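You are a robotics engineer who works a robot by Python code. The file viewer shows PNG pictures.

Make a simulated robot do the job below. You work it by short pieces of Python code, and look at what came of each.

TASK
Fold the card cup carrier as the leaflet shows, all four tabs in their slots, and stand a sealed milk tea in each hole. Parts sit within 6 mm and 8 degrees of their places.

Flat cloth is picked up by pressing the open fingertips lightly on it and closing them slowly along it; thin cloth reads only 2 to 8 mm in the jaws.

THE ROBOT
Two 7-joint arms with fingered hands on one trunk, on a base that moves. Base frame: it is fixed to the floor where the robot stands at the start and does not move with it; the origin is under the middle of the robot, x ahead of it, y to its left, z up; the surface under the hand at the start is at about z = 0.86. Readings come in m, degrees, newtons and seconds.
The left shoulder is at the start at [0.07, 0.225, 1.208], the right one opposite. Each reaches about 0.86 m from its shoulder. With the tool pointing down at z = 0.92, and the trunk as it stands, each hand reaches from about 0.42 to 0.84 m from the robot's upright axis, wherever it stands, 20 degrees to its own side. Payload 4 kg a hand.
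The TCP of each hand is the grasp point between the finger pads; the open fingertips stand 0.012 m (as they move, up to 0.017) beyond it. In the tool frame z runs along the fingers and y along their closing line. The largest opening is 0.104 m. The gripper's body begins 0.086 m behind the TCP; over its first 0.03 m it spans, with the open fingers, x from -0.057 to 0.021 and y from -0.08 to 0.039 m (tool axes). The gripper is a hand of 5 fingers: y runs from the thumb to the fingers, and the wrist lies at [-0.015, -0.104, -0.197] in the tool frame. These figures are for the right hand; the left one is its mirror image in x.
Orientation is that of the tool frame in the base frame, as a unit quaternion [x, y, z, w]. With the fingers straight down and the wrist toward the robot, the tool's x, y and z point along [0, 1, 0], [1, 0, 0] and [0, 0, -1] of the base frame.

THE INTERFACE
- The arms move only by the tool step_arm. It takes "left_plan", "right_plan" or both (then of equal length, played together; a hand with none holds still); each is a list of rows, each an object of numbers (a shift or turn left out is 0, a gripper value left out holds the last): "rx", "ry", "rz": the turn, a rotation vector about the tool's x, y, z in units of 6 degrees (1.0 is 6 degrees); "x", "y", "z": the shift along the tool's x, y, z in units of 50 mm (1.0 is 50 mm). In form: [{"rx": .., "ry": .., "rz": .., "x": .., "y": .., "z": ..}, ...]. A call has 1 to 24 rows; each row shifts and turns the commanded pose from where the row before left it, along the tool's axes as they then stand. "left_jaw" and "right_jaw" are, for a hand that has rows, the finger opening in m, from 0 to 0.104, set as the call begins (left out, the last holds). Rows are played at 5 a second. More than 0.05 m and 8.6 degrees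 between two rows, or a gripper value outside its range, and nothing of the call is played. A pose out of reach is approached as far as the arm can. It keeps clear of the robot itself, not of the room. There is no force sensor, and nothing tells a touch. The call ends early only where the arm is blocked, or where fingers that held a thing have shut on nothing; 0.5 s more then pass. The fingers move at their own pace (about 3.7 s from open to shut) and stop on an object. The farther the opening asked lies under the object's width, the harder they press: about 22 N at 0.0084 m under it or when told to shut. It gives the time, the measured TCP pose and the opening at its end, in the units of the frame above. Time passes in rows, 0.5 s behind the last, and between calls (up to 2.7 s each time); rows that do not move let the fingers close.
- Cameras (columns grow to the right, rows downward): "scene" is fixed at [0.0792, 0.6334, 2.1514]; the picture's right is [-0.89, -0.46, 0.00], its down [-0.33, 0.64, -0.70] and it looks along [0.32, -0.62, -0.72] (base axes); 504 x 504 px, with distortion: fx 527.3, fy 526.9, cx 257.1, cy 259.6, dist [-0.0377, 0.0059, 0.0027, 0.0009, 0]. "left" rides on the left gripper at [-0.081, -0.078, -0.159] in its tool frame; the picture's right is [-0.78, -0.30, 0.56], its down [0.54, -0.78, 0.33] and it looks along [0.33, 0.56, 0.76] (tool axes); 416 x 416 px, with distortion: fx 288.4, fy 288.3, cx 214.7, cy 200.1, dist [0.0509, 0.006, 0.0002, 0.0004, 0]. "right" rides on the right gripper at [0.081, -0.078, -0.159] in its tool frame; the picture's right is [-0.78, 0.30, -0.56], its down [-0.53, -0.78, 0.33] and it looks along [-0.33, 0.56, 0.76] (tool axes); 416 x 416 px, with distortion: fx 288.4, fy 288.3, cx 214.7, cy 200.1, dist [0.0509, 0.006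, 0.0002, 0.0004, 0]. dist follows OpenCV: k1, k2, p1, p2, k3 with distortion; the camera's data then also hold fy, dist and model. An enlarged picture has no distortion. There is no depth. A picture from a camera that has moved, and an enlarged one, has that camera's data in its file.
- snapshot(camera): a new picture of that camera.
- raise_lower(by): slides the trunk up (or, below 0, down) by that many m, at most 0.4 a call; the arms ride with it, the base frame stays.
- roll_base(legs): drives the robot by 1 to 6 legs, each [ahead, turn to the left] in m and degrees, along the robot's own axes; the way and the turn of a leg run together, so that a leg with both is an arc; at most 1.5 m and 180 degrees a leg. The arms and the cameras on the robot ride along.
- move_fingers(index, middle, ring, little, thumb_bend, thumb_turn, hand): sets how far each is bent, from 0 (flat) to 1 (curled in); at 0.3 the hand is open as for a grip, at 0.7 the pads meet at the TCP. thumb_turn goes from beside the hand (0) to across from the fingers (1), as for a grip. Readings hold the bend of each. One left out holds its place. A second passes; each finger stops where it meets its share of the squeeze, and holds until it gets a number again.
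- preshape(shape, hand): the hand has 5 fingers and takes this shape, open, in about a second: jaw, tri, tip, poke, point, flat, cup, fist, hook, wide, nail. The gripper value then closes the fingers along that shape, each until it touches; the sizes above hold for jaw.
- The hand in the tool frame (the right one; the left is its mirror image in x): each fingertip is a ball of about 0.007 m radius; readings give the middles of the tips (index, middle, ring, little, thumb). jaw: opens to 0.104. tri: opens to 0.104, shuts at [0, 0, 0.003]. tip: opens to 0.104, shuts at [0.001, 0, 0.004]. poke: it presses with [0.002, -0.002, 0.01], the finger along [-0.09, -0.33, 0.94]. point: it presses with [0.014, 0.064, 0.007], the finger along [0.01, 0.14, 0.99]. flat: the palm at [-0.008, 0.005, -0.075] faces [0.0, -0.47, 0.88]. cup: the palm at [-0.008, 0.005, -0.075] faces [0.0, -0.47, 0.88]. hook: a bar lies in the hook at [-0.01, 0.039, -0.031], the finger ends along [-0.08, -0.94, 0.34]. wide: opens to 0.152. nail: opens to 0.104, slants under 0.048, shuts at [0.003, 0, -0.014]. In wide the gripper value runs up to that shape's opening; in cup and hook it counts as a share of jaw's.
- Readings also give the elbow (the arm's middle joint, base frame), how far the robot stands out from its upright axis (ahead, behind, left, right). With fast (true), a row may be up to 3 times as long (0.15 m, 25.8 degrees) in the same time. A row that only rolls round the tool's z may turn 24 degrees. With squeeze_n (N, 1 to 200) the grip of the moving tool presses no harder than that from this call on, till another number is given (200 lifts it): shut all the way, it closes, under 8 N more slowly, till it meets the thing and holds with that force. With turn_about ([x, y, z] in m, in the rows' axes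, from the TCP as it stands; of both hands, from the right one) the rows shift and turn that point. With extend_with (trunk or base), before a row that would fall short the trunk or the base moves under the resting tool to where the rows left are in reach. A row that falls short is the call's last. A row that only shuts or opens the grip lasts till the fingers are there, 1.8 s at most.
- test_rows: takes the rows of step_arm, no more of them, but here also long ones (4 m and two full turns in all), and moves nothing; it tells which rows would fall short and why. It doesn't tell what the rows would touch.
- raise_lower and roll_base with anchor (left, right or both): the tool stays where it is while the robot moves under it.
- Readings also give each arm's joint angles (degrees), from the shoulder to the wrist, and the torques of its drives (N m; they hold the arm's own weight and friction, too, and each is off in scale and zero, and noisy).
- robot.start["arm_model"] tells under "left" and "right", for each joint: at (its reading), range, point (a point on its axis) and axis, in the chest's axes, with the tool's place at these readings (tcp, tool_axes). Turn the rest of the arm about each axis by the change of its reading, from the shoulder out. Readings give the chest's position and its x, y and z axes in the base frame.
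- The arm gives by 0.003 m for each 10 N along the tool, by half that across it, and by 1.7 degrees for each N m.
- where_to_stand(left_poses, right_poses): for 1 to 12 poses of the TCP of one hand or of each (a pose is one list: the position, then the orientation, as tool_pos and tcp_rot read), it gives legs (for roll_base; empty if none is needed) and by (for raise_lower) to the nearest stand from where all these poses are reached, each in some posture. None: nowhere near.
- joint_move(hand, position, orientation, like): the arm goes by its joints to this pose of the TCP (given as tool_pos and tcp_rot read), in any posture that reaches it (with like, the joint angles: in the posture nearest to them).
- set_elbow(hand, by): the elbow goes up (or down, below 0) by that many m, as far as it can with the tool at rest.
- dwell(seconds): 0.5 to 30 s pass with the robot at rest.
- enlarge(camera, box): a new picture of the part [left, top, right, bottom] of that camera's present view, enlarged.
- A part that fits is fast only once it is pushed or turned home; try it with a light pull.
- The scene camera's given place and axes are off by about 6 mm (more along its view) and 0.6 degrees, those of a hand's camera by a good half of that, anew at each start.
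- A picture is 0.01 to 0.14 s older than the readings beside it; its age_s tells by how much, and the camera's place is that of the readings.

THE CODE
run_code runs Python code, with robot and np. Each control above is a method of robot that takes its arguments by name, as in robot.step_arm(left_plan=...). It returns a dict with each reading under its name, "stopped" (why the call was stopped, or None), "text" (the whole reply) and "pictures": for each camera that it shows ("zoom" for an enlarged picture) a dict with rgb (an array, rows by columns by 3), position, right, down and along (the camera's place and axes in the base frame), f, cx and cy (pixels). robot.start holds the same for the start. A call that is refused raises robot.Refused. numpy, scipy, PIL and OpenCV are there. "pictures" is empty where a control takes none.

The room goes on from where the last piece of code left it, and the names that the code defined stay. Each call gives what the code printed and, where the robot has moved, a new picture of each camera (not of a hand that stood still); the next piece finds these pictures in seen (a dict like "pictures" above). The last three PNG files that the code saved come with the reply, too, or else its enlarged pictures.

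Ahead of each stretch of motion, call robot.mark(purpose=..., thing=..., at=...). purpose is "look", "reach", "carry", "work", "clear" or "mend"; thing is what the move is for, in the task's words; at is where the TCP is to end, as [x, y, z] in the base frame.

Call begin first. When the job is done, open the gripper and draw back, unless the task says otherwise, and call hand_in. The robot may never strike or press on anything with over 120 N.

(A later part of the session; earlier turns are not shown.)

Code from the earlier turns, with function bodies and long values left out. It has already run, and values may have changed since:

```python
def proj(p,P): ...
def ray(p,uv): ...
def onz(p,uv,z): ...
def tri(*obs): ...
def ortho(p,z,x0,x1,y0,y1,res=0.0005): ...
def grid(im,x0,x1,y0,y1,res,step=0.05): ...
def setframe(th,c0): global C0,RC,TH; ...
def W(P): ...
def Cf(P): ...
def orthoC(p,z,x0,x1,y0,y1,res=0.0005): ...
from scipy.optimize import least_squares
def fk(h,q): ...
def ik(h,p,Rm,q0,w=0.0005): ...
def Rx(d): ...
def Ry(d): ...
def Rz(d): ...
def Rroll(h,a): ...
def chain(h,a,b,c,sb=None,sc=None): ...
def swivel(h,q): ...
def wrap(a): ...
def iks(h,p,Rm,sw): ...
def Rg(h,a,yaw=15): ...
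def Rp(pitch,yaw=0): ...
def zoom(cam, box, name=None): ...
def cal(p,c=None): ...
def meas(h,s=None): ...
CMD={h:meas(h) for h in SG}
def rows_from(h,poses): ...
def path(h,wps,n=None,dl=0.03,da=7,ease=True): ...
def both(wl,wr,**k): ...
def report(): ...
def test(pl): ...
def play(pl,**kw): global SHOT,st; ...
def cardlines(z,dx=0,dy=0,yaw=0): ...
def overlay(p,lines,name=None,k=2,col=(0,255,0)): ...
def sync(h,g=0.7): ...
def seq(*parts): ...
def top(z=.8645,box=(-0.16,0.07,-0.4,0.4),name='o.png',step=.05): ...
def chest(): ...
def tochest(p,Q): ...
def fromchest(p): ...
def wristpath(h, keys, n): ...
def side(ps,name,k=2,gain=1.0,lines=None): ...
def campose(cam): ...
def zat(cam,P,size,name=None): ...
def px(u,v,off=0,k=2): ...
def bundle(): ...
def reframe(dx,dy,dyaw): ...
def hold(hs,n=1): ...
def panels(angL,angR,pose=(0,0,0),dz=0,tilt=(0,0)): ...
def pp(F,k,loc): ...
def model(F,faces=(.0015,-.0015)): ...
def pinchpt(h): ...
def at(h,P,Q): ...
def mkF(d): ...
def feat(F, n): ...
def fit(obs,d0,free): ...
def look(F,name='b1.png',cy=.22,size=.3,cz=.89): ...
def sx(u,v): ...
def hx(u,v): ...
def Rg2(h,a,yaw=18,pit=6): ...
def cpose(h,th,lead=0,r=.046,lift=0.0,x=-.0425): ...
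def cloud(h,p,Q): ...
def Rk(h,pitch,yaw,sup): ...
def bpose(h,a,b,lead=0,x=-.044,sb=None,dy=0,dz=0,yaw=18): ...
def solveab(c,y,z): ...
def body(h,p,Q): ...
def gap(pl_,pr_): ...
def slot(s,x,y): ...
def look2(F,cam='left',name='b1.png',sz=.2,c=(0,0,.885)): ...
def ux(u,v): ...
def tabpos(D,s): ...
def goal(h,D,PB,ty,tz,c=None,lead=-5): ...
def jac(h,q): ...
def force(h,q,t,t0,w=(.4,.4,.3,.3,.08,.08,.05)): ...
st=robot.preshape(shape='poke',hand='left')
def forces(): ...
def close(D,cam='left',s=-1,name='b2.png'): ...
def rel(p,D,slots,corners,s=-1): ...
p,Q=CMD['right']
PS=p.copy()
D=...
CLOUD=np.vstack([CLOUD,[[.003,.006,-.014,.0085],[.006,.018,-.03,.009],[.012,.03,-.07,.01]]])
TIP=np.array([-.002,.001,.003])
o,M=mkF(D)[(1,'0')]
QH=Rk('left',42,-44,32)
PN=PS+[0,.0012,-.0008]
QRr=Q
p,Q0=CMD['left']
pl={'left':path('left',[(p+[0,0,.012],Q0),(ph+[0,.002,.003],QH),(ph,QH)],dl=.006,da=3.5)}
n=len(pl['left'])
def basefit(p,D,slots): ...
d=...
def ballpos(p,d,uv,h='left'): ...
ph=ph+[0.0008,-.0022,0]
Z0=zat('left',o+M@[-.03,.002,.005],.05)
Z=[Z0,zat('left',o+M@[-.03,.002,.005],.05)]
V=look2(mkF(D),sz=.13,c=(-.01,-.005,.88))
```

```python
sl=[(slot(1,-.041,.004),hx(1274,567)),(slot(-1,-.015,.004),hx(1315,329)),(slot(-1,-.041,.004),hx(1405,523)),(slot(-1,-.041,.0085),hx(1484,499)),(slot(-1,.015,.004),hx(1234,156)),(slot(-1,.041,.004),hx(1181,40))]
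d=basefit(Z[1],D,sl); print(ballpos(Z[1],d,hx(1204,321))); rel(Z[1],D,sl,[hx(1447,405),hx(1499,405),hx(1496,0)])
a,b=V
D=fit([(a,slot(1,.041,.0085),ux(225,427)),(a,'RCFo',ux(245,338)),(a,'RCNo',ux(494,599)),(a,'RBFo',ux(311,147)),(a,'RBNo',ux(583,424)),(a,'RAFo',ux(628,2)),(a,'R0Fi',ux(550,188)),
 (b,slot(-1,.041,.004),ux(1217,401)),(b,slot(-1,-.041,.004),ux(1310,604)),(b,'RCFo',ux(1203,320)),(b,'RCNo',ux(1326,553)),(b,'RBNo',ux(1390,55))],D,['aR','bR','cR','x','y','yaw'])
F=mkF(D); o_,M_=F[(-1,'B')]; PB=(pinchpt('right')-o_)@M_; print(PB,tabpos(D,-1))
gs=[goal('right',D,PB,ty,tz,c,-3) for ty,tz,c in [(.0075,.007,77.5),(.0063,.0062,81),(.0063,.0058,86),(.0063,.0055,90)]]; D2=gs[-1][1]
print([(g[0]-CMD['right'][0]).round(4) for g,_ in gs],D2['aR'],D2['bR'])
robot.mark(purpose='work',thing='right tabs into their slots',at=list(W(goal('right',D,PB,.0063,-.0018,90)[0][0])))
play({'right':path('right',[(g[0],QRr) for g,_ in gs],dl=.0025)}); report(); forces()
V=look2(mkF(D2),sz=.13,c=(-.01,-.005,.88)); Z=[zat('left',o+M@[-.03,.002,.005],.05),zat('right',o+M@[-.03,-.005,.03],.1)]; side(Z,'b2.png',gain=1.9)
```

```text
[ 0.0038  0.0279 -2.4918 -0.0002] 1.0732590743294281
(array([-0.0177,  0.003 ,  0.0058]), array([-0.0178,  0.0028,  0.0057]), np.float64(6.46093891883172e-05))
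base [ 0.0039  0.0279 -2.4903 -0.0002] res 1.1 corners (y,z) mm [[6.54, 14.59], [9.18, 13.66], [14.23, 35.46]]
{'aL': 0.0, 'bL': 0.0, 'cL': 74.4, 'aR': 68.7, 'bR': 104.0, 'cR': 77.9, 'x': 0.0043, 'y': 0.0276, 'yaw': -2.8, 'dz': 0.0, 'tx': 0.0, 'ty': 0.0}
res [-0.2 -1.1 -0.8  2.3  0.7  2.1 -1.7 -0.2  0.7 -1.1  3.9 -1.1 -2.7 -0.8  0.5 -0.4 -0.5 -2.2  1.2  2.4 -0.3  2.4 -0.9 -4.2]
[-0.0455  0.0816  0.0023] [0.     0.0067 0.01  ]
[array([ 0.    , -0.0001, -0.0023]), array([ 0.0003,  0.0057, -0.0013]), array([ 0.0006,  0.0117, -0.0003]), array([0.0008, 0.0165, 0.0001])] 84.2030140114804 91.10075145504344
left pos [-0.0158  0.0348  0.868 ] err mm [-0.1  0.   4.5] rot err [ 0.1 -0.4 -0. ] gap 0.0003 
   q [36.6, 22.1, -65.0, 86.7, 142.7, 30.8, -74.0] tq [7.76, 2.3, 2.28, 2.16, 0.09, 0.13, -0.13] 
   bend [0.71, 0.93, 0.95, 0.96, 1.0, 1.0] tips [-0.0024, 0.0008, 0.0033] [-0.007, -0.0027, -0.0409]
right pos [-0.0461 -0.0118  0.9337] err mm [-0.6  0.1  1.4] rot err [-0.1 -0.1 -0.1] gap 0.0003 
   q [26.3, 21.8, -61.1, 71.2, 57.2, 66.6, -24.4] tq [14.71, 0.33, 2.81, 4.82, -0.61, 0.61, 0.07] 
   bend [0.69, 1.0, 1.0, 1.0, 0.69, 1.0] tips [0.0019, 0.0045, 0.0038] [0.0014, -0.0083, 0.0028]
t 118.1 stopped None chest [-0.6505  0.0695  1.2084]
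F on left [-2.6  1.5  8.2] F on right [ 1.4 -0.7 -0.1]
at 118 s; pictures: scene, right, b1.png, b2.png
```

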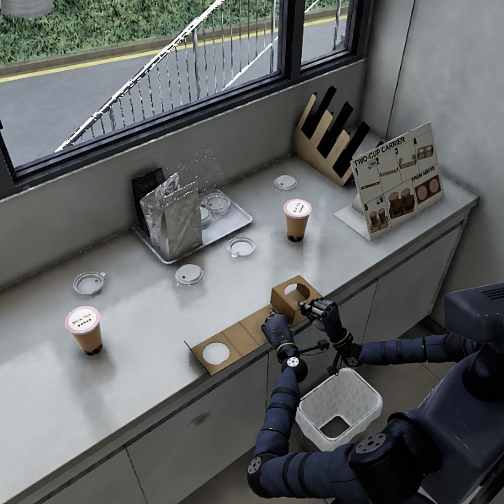

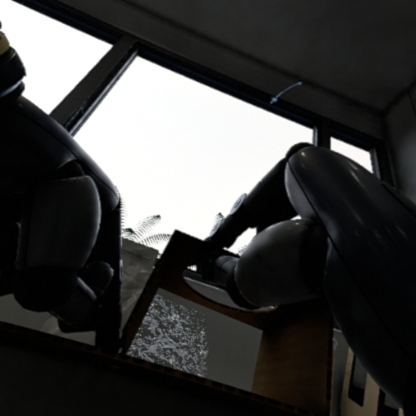

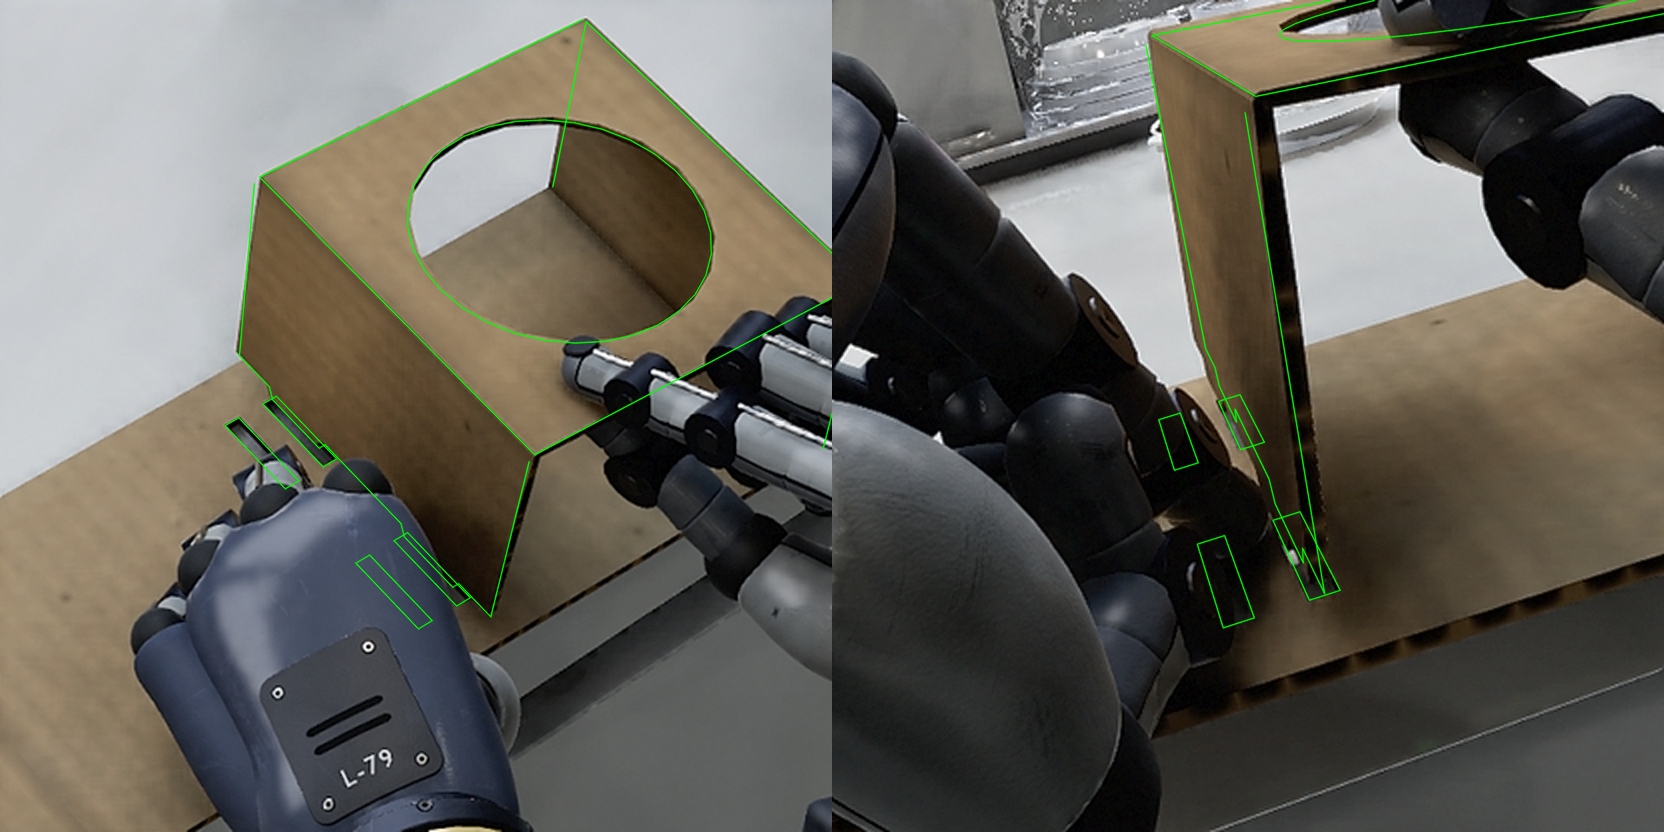

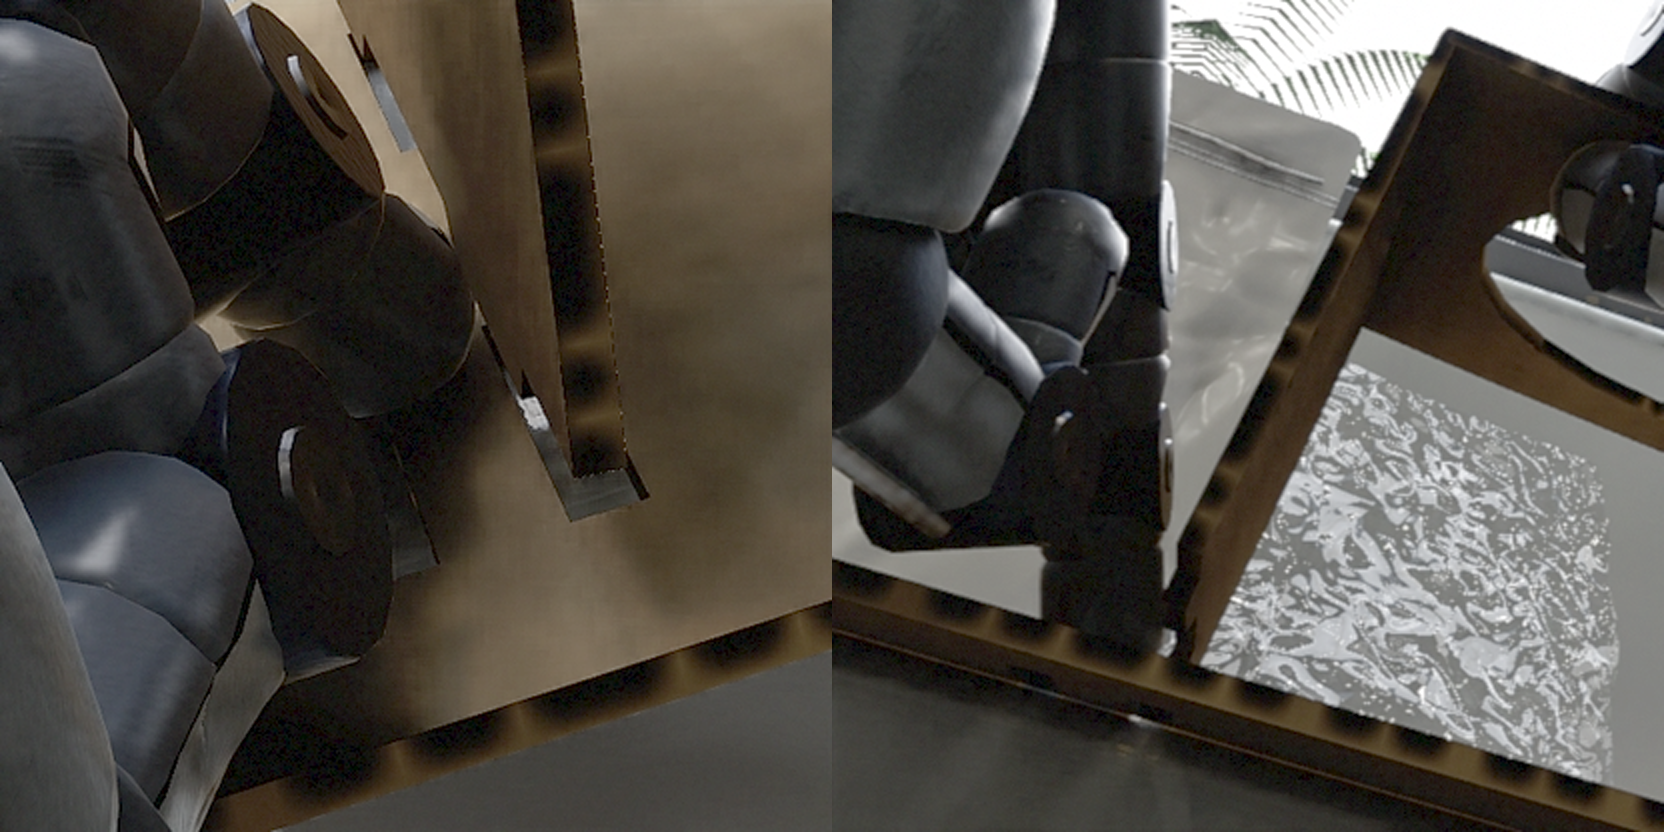

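```python
sl=[(slot(1,-.041,.004),hx(440,564)),(slot(-1,-.041,.004),hx(570,521)),(slot(-1,-.041,.0085),hx(650,497)),(slot(-1,.015,.004),hx(400,153)),(slot(-1,.041,.004),hx(346,35))]
rel(Z[0],D,sl,[hx(573,477),hx(626,468),hx(516,0)]);
print([(goal('right',D,PB,.0063,tz,90,-3)[0][0]-CMD['right'][0]).round(4) for tz in (.002,0,-.0018)])
```

```text
base [ 0.0028  0.0281 -2.51    0.0007] res 1.5 corners (y,z) mm [[3.52, 11.08], [6.32, 10.63], [7.05, 37.4]]
[array([ 0.0001,  0.0021, -0.0024]), array([ 0.0002,  0.0034, -0.0038]), array([ 0.0002,  0.0045, -0.005 ])]
at 118 s; pictures: none, as the robot has not moved
```

```python
def delta(h,cur,tgt): return goal(h,D,PB,*tgt)[0][0]-goal(h,D,PB,*cur)[0][0]
print(solveab(88,.0045,.0076),solveab(91,.0053,.0022),solveab(90.5,.006,-.0018))
dd=delta('right',(.0045,.0076,88),(.0053,.0022,91)); print(dd)
p=CMD['right'][0]
play({'right':path('right',[(p+dd,QRr)],dl=.0015)}); report(); forces()
V=look2(None,sz=.13,c=(-.01,-.005,.88)); Z=[zat('left',o+M@[-.03,.002,.005],.05),zat('right',o+M@[-.03,-.005,.03],.1)]; side(Z,'b2.png',gain=1.9)
```

```text
[82.8475 91.4542] [87.8499 89.2457] [88.7868 90.4156]
[ 0.0003  0.0058 -0.0034]
left pos [-0.0151  0.0349  0.868 ] err mm [0.6 0.2 4.5] rot err [-0.  -0.4  0.1] gap 0.0003 
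   q [36.6, 22.1, -65.0, 86.6, 142.6, 30.8, -73.9] tq [7.42, 2.02, 1.74, 2.47, 0.24, 0.04, -0.13] 
   bend [0.71, 0.93, 0.95, 0.96, 1.0, 1.0] tips [-0.0021, 0.0007, 0.0033] [-0.007, -0.0027, -0.0409]
right pos [-0.0464 -0.0056  0.9284] err mm [-1.2  0.5 -0.6] rot err [-0.  -0.1  0.2] gap 0.0003 
   q [26.4, 20.6, -61.3, 69.7, 56.6, 67.1, -24.1] tq [15.09, -0.03, 3.37, 4.58, -0.36, 0.6, -0.02] 
   bend [0.7, 1.0, 1.0, 1.0, 0.69, 1.0] tips [0.0019, 0.0045, 0.0038] [-0.0003, -0.0078, 0.0029]
t 119.8 stopped None chest [-0.6504  0.0694  1.2084]
F on left [-1.5  1.6  8.6] F on right [-0.3 -0.3 -0.3]
at 120 s; pictures: scene, right, b1.png, b2.png
```

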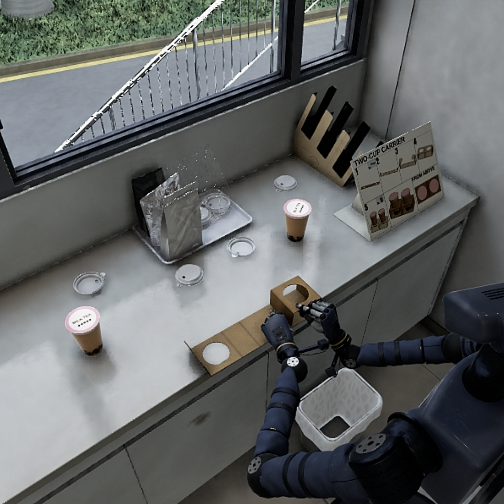

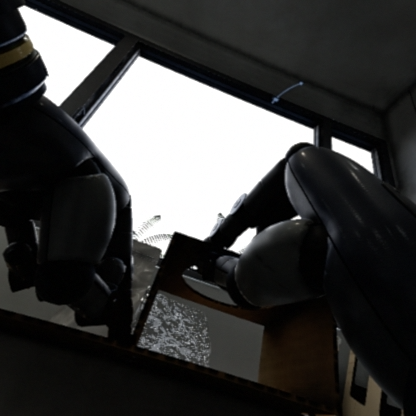

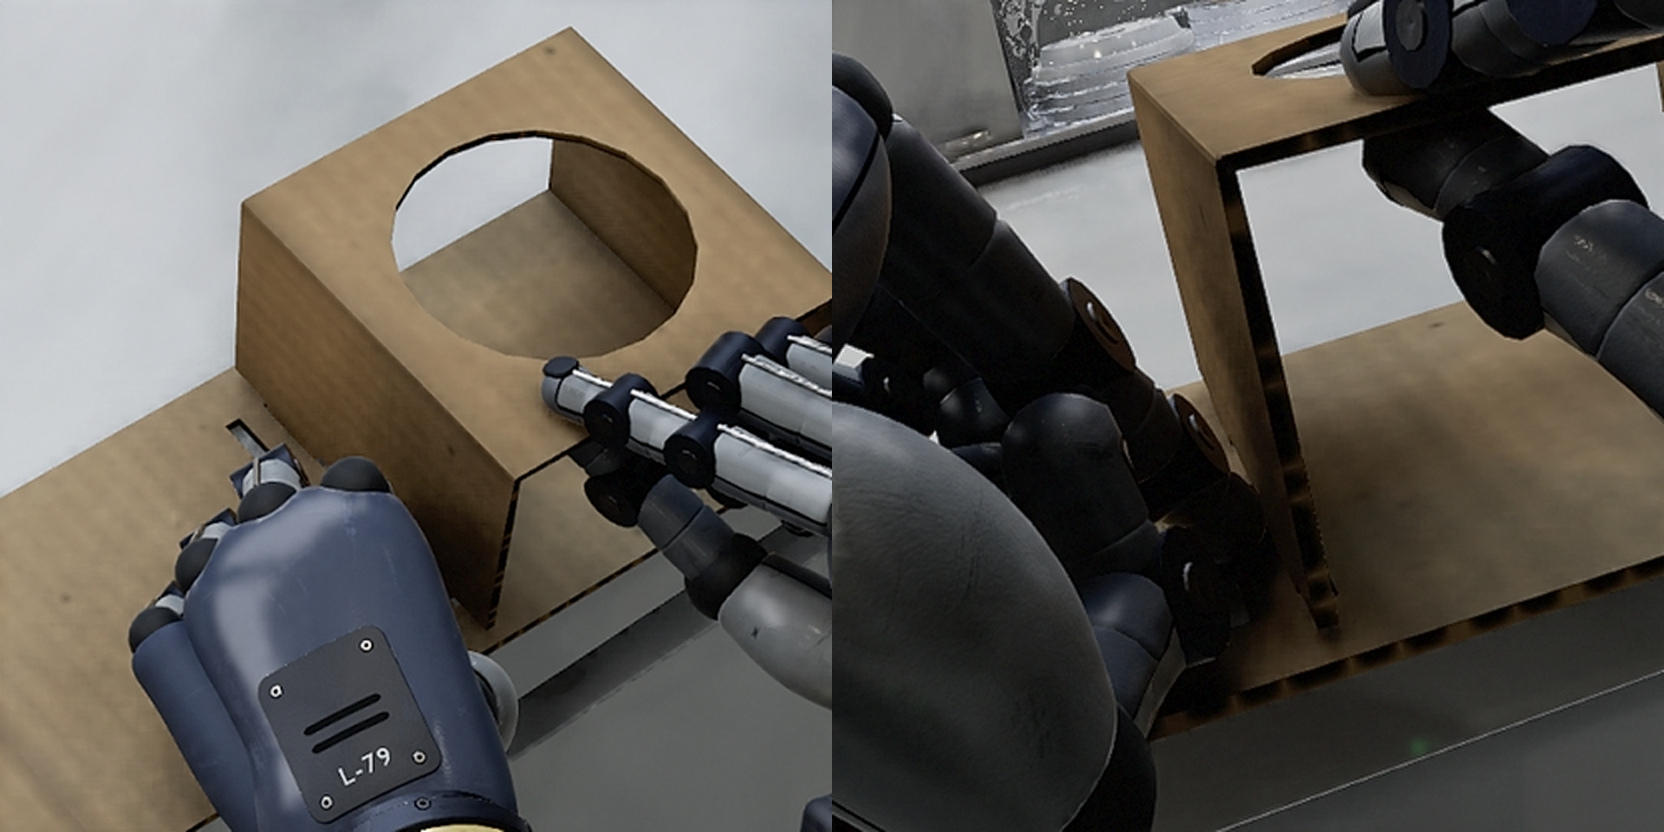

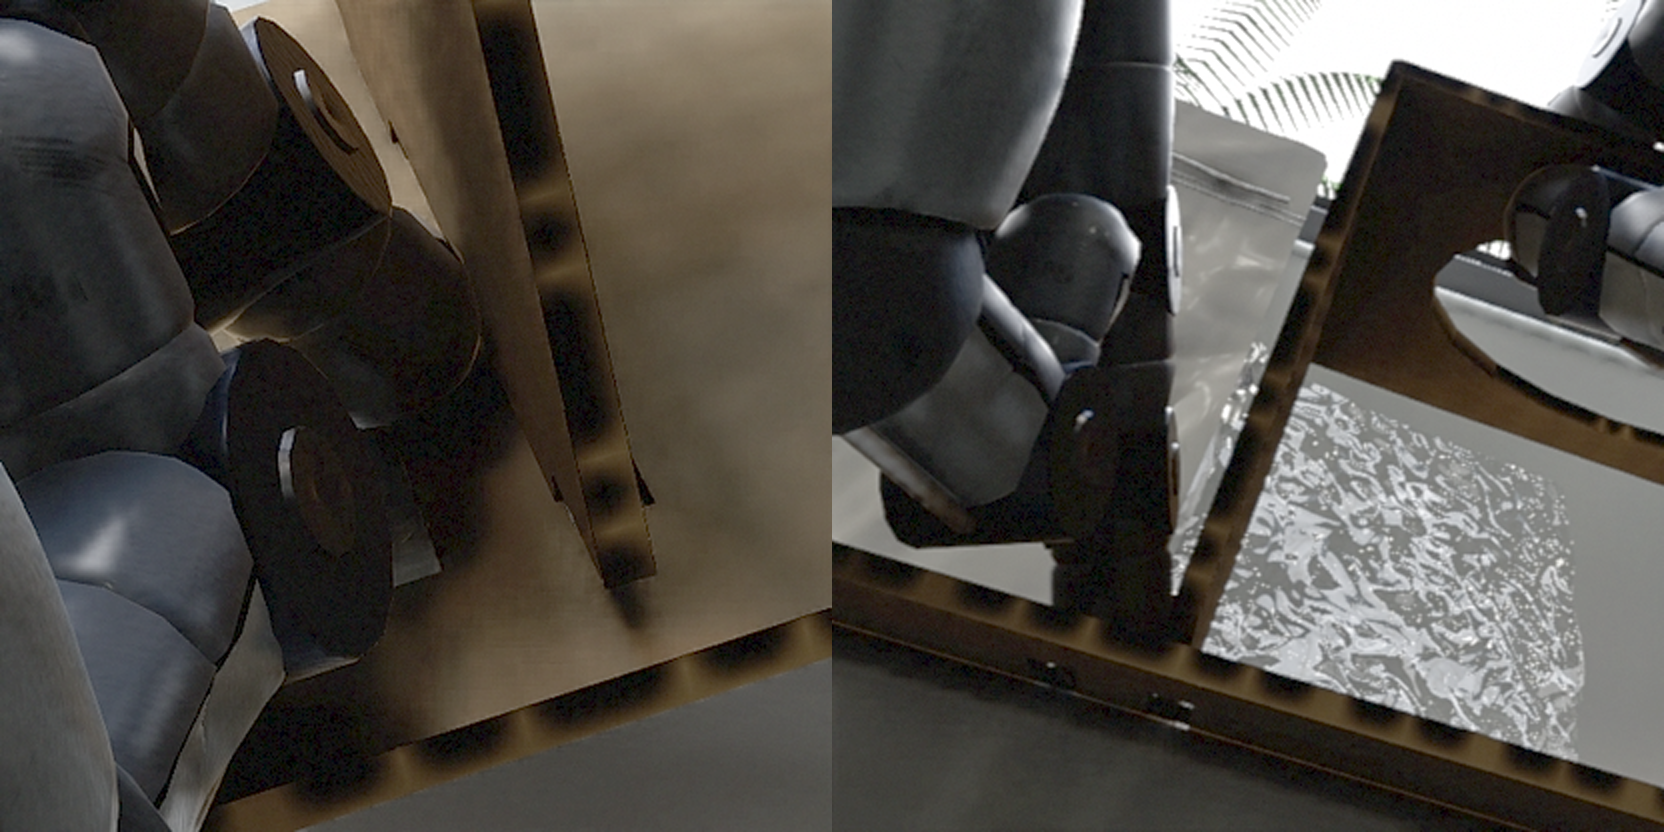

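```python
sl=[(slot(1,-.041,.004),hx(443,571)),(slot(-1,-.041,.004),hx(574,527)),(slot(-1,-.041,.0085),hx(655,503)),(slot(-1,.015,.004),hx(404,159))]
rel(Z[0],D,sl,[hx(606,589),hx(657,575),hx(470,0)]);
p=CMD['right'][0]
play({'right':path('right',[(p+[0,.0012,-.0045],QRr)],dl=.0015)}); report(); forces()
V=look2(None,sz=.13,c=(-.01,-.005,.88)); Z=[zat('left',o+M@[-.03,.002,.005],.05),zat('right',o+M@[-.03,-.005,.03],.1)]; side(Z,'b2.png',gain=1.9)
```

```text
base [ 0.0035  0.0282 -2.4528  0.0002] res 1.5 corners (y,z) mm [[3.52, 4.66], [6.32, 4.51], [4.72, 38.58]]
left pos [-0.0156  0.035   0.8681] err mm [0.  0.3 4.6] rot err [ 0.1 -0.4  0.2] gap 0.0003 
   q [36.6, 22.1, -65.0, 86.6, 142.6, 30.8, -73.9] tq [7.31, 1.95, 2.31, 2.79, -0.09, 0.01, -0.1] 
   bend [0.71, 0.93, 0.95, 0.96, 1.0, 1.0] tips [-0.0021, 0.0007, 0.0033] [-0.007, -0.0027, -0.0409]
right pos [-0.0454 -0.003   0.9281] err mm [-0.1  1.9  3.6] rot err [-0.  -0.3  0.1] gap 0.0003 
   q [26.5, 20.1, -61.3, 68.8, 56.3, 67.6, -23.8] tq [12.46, 0.56, 1.58, 3.06, -0.25, -0.18, 0.02] 
   bend [0.68, 1.0, 1.0, 1.0, 0.69, 1.0] tips [0.0019, 0.0045, 0.0038] [0.0004, -0.0069, 0.0029]
t 120.7 stopped None chest [-0.6511  0.0696  1.2084]
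F on left [-0.2  0.5  6.7] F on right [ 1.  -0.8  4.4]
at 121 s; pictures: scene, b1.png, b2.png
```

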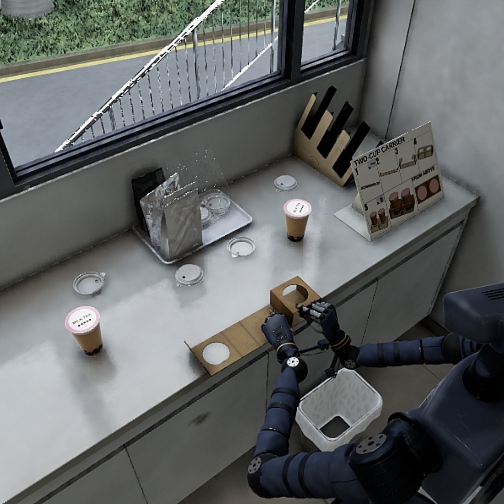

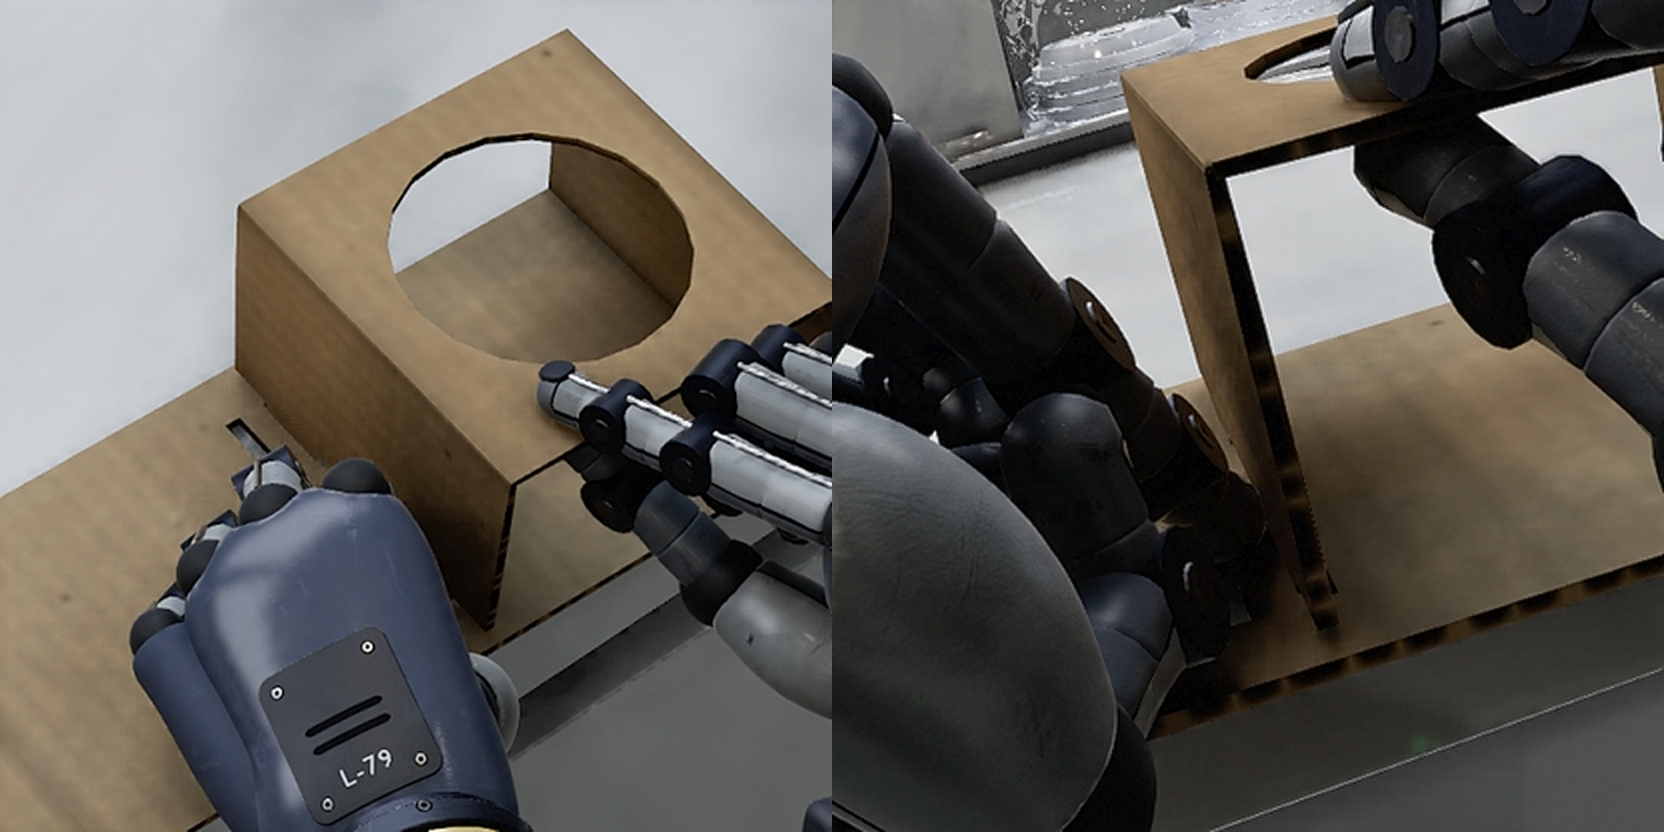

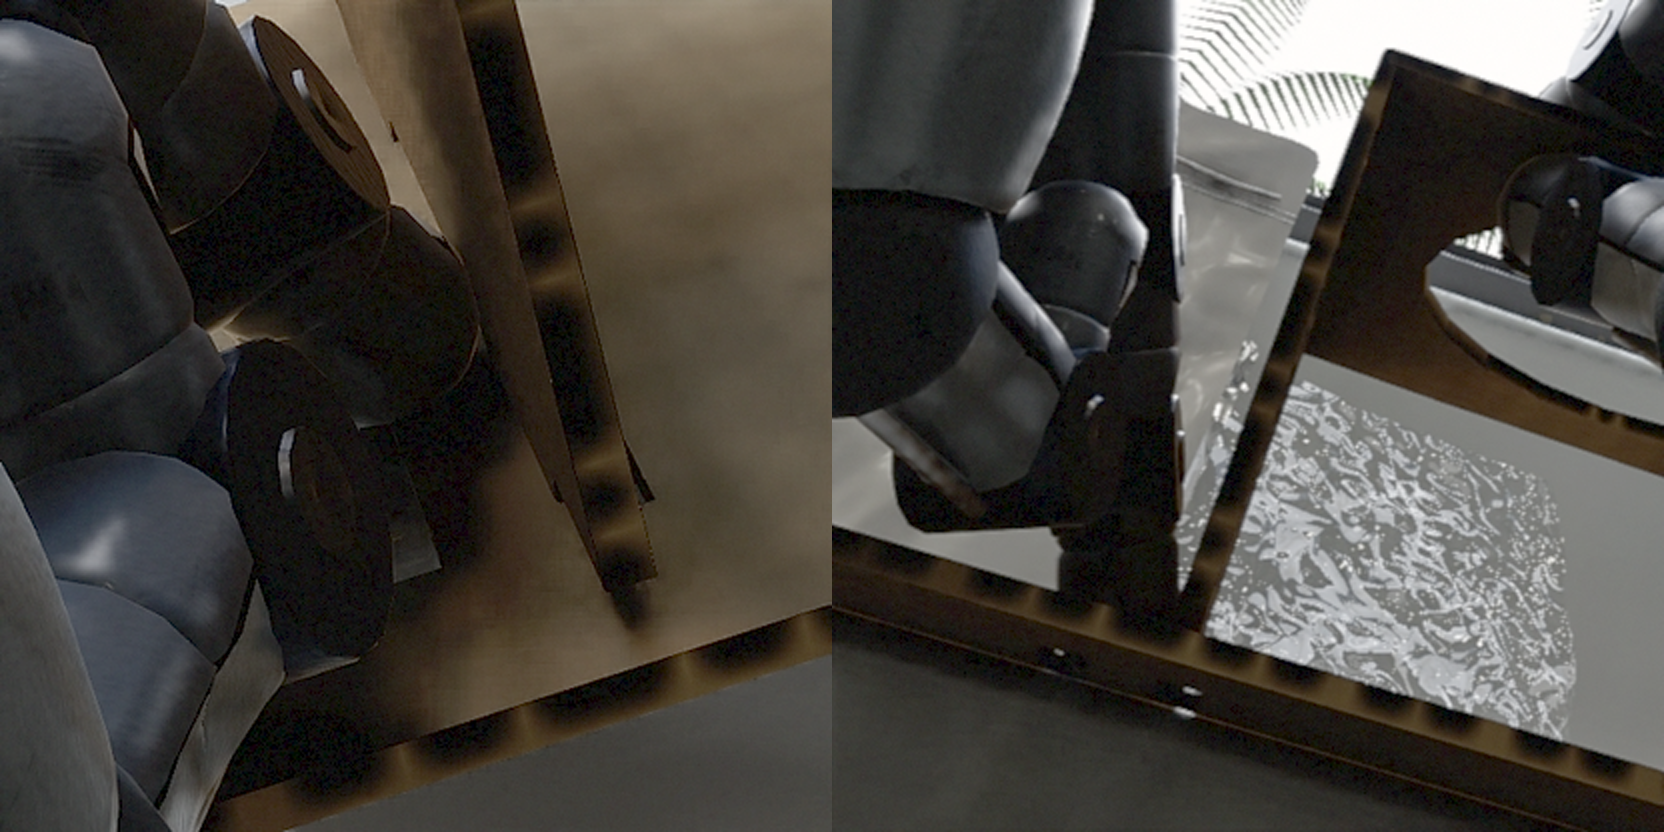

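```python
p,Q0=CMD['left']; cpt=p+Q0@TIP+[0,0,-.007]
Rr=M@Rx(8)@M.T; tgt=(cpt+Rr@(p-cpt),Rr@Q0); print(gap(tgt,CMD['right']),(cloud('left',tgt[0]+[0,0,.0045],tgt[1])[:,2]-CLOUD[:,3]-.863).min())
play({'left':path('left',[tgt],da=2)}); report(); forces()
V=look2(None,sz=.13,c=(-.01,-.005,.88)); Z=[zat('left',o+M@[-.03,.002,.005],.05),zat('right',o+M@[-.03,-.005,.03],.1)]; side(Z,'b2.png',gain=1.9)
```

```text
(np.float64(0.03), (np.int64(7), np.int64(7))) 0.007882744965428512
left pos [-0.0166  0.0337  0.8698] err mm [-0.9  0.1  5.9] rot err [-0.1 -0.4  0.1] gap 0.0003 
   q [41.1, 22.5, -70.2, 88.0, 149.4, 36.8, -82.5] tq [8.14, 0.36, 2.11, 2.92, 0.29, -0.24, -0.07] 
   bend [0.71, 0.93, 0.95, 0.96, 1.0, 1.0] tips [-0.0024, 0.0015, 0.0037] [-0.007, -0.0027, -0.0409]
right pos [-0.0453 -0.0028  0.928 ] err mm [-0.1  2.1  3.5] rot err [ 0.  -0.4  0.2] gap 0.0003 
   q [26.5, 20.1, -61.3, 68.8, 56.3, 67.6, -23.7] tq [12.42, 1.54, 2.19, 2.78, -0.16, -0.16, -0.03] 
   bend [0.68, 1.0, 1.0, 1.0, 0.69, 1.0] tips [0.0013, 0.0051, 0.0042] [0.0004, -0.0069, 0.0029]
t 122.0 stopped None chest [-0.6512  0.0698  1.2084]
F on left [-4.4  4.7  8.9] F on right [0.6 0.1 4.6]
at 122 s; pictures: scene, left, b1.png, b2.png
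```

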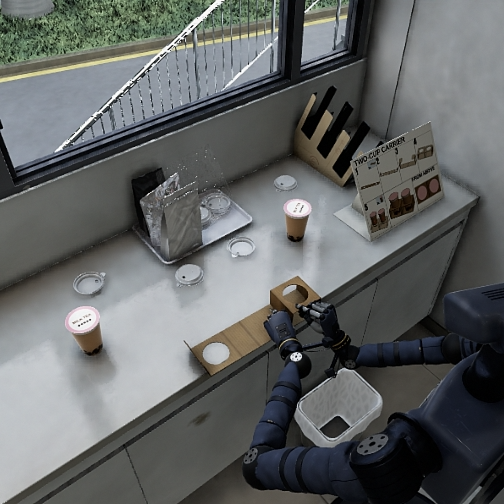

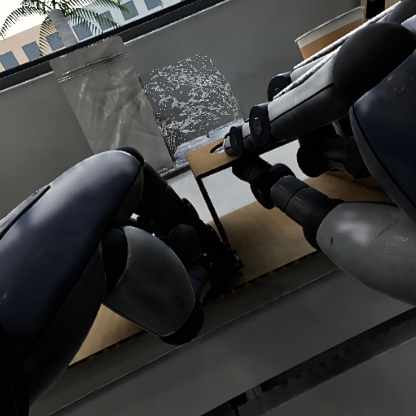

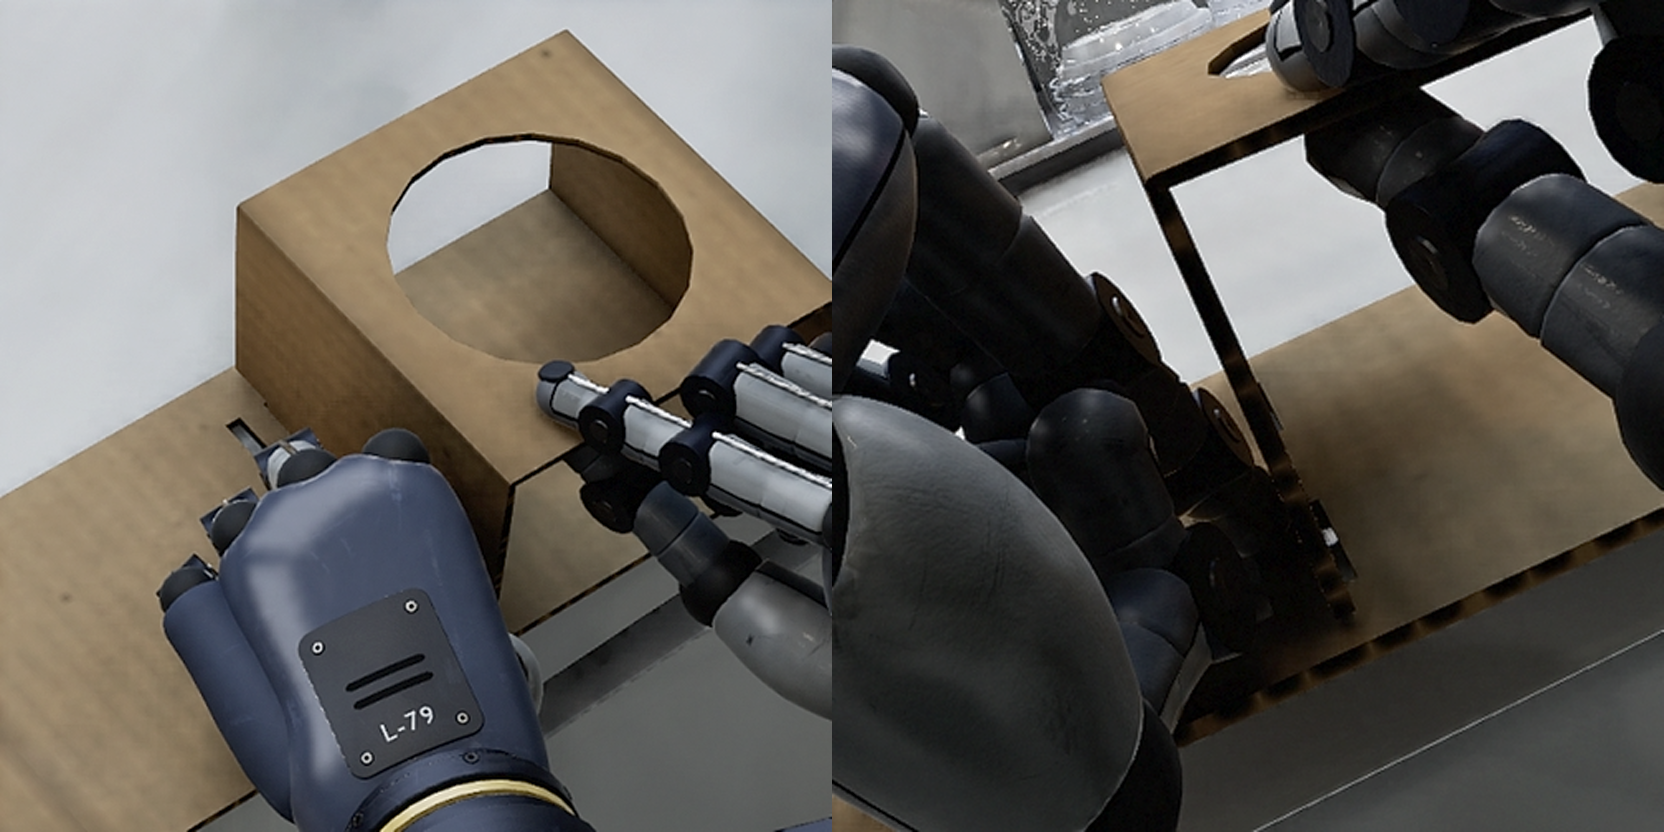

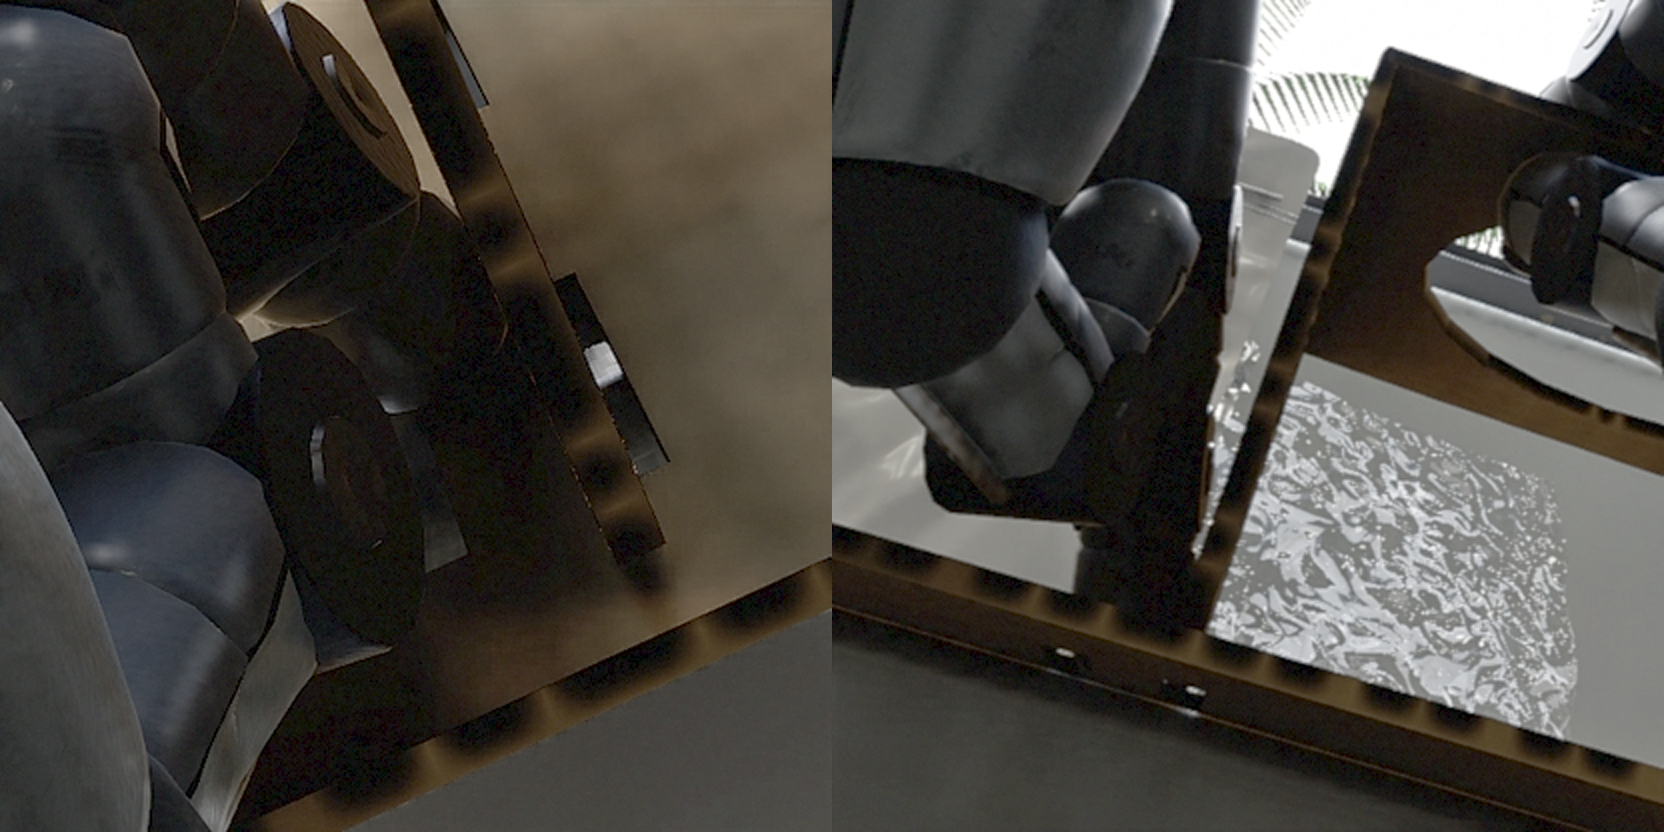

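```python
p=CMD['right'][0]
play({'right':path('right',[(p+[0,0,.0038],QRr)],dl=.002)}); report(); forces()
Z=[zat('left',o+M@[-.03,.002,.005],.05),zat('right',o+M@[-.03,-.005,.03],.1)]; side(Z,'b2.png',gain=2.1)
```

```text
left pos [-0.0161  0.0334  0.8699] err mm [-0.4 -0.3  6. ] rot err [-0.1 -0.4  0.1] gap 0.0003 
   q [41.1, 22.5, -70.2, 88.1, 149.4, 36.8, -82.5] tq [7.25, 0.88, 1.29, 2.65, 0.64, -0.07, -0.13] 
   bend [0.71, 0.93, 0.95, 0.96, 1.0, 1.0] tips [-0.0024, -0.0003, 0.003] [-0.007, -0.0027, -0.0409]
right pos [-0.0466 -0.0035  0.9297] err mm [-1.3  1.4  1.4] rot err [-0.1  0.   0.1] gap 0.0003 
   q [26.3, 20.4, -61.1, 69.8, 56.5, 67.0, -24.3] tq [14.89, 0.65, 2.83, 4.84, -0.6, 0.91, 0.11] 
   bend [0.69, 1.0, 1.0, 1.0, 0.69, 1.0] tips [0.0018, 0.004, 0.0045] [-0.0004, -0.009, 0.002]
t 123.1 stopped None chest [-0.6511  0.0707  1.2087]
F on left [-3.   3.6 10.4] F on right [ 2.5  0.2 -0.6]
at 123 s; pictures: scene, b2.png
```

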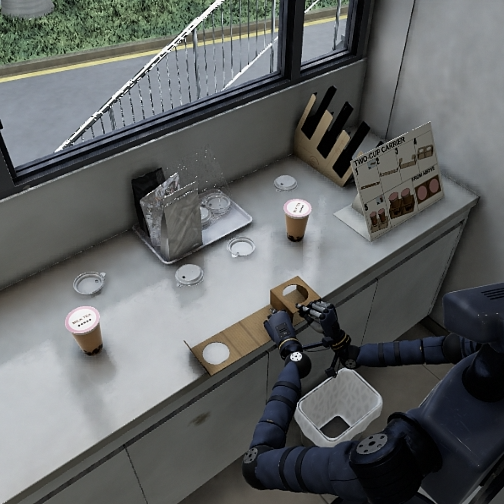

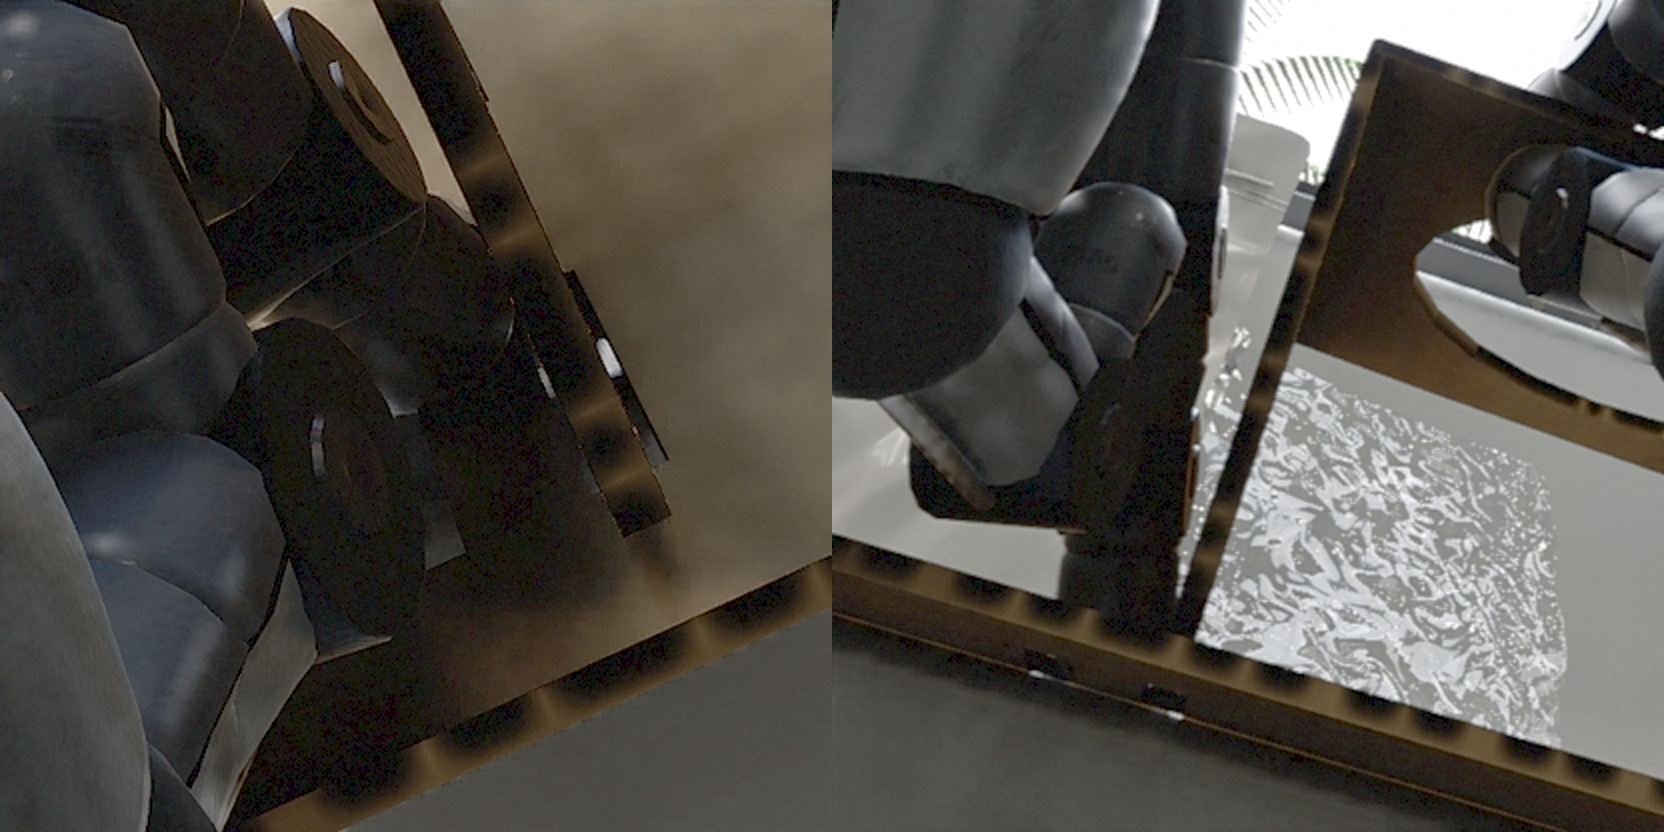

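```python
p=CMD['right'][0]
play({'right':path('right',[(p+[0,-.0003,-.0065],QRr)],dl=.0015)}); report(); forces()
V=look2(None,sz=.13,c=(-.01,-.005,.88)); Z=[zat('left',o+M@[-.03,.002,.005],.05),zoom('right',[70,150,336,416])]; side(Z,'b2.png',gain=2.1)
```

```text
left pos [-0.017   0.0334  0.8699] err mm [-1.3 -0.2  6. ] rot err [-0.1 -0.4  0.1] gap 0.0003 
   q [41.0, 22.5, -70.2, 88.1, 149.3, 36.7, -82.5] tq [7.44, 0.49, 1.95, 2.49, 0.22, -0.11, -0.07] 
   bend [0.71, 0.93, 0.95, 0.96, 1.0, 1.0] tips [-0.0018, 0.0017, 0.0031] [-0.007, -0.0027, -0.0409]
right pos [-0.0465 -0.0041  0.9275] err mm [-1.3  1.1  5.7] rot err [ 0.1 -0.4  0.4] gap 0.0003 
   q [26.4, 19.9, -61.3, 68.4, 55.9, 67.9, -23.4] tq [10.99, 1.99, 2.19, 2.6, 0.05, 0.03, -0.09] 
   bend [0.68, 1.0, 1.0, 1.0, 0.69, 1.0] tips [0.0021, 0.0044, 0.004] [0.0005, -0.0074, 0.002]
t 124.5 stopped None chest [-0.6508  0.0707  1.2084]
F on left [-4.5  4.3  9.4] F on right [2.4 1.9 5.6]
at 124 s; pictures: scene, b1.png, b2.png
```

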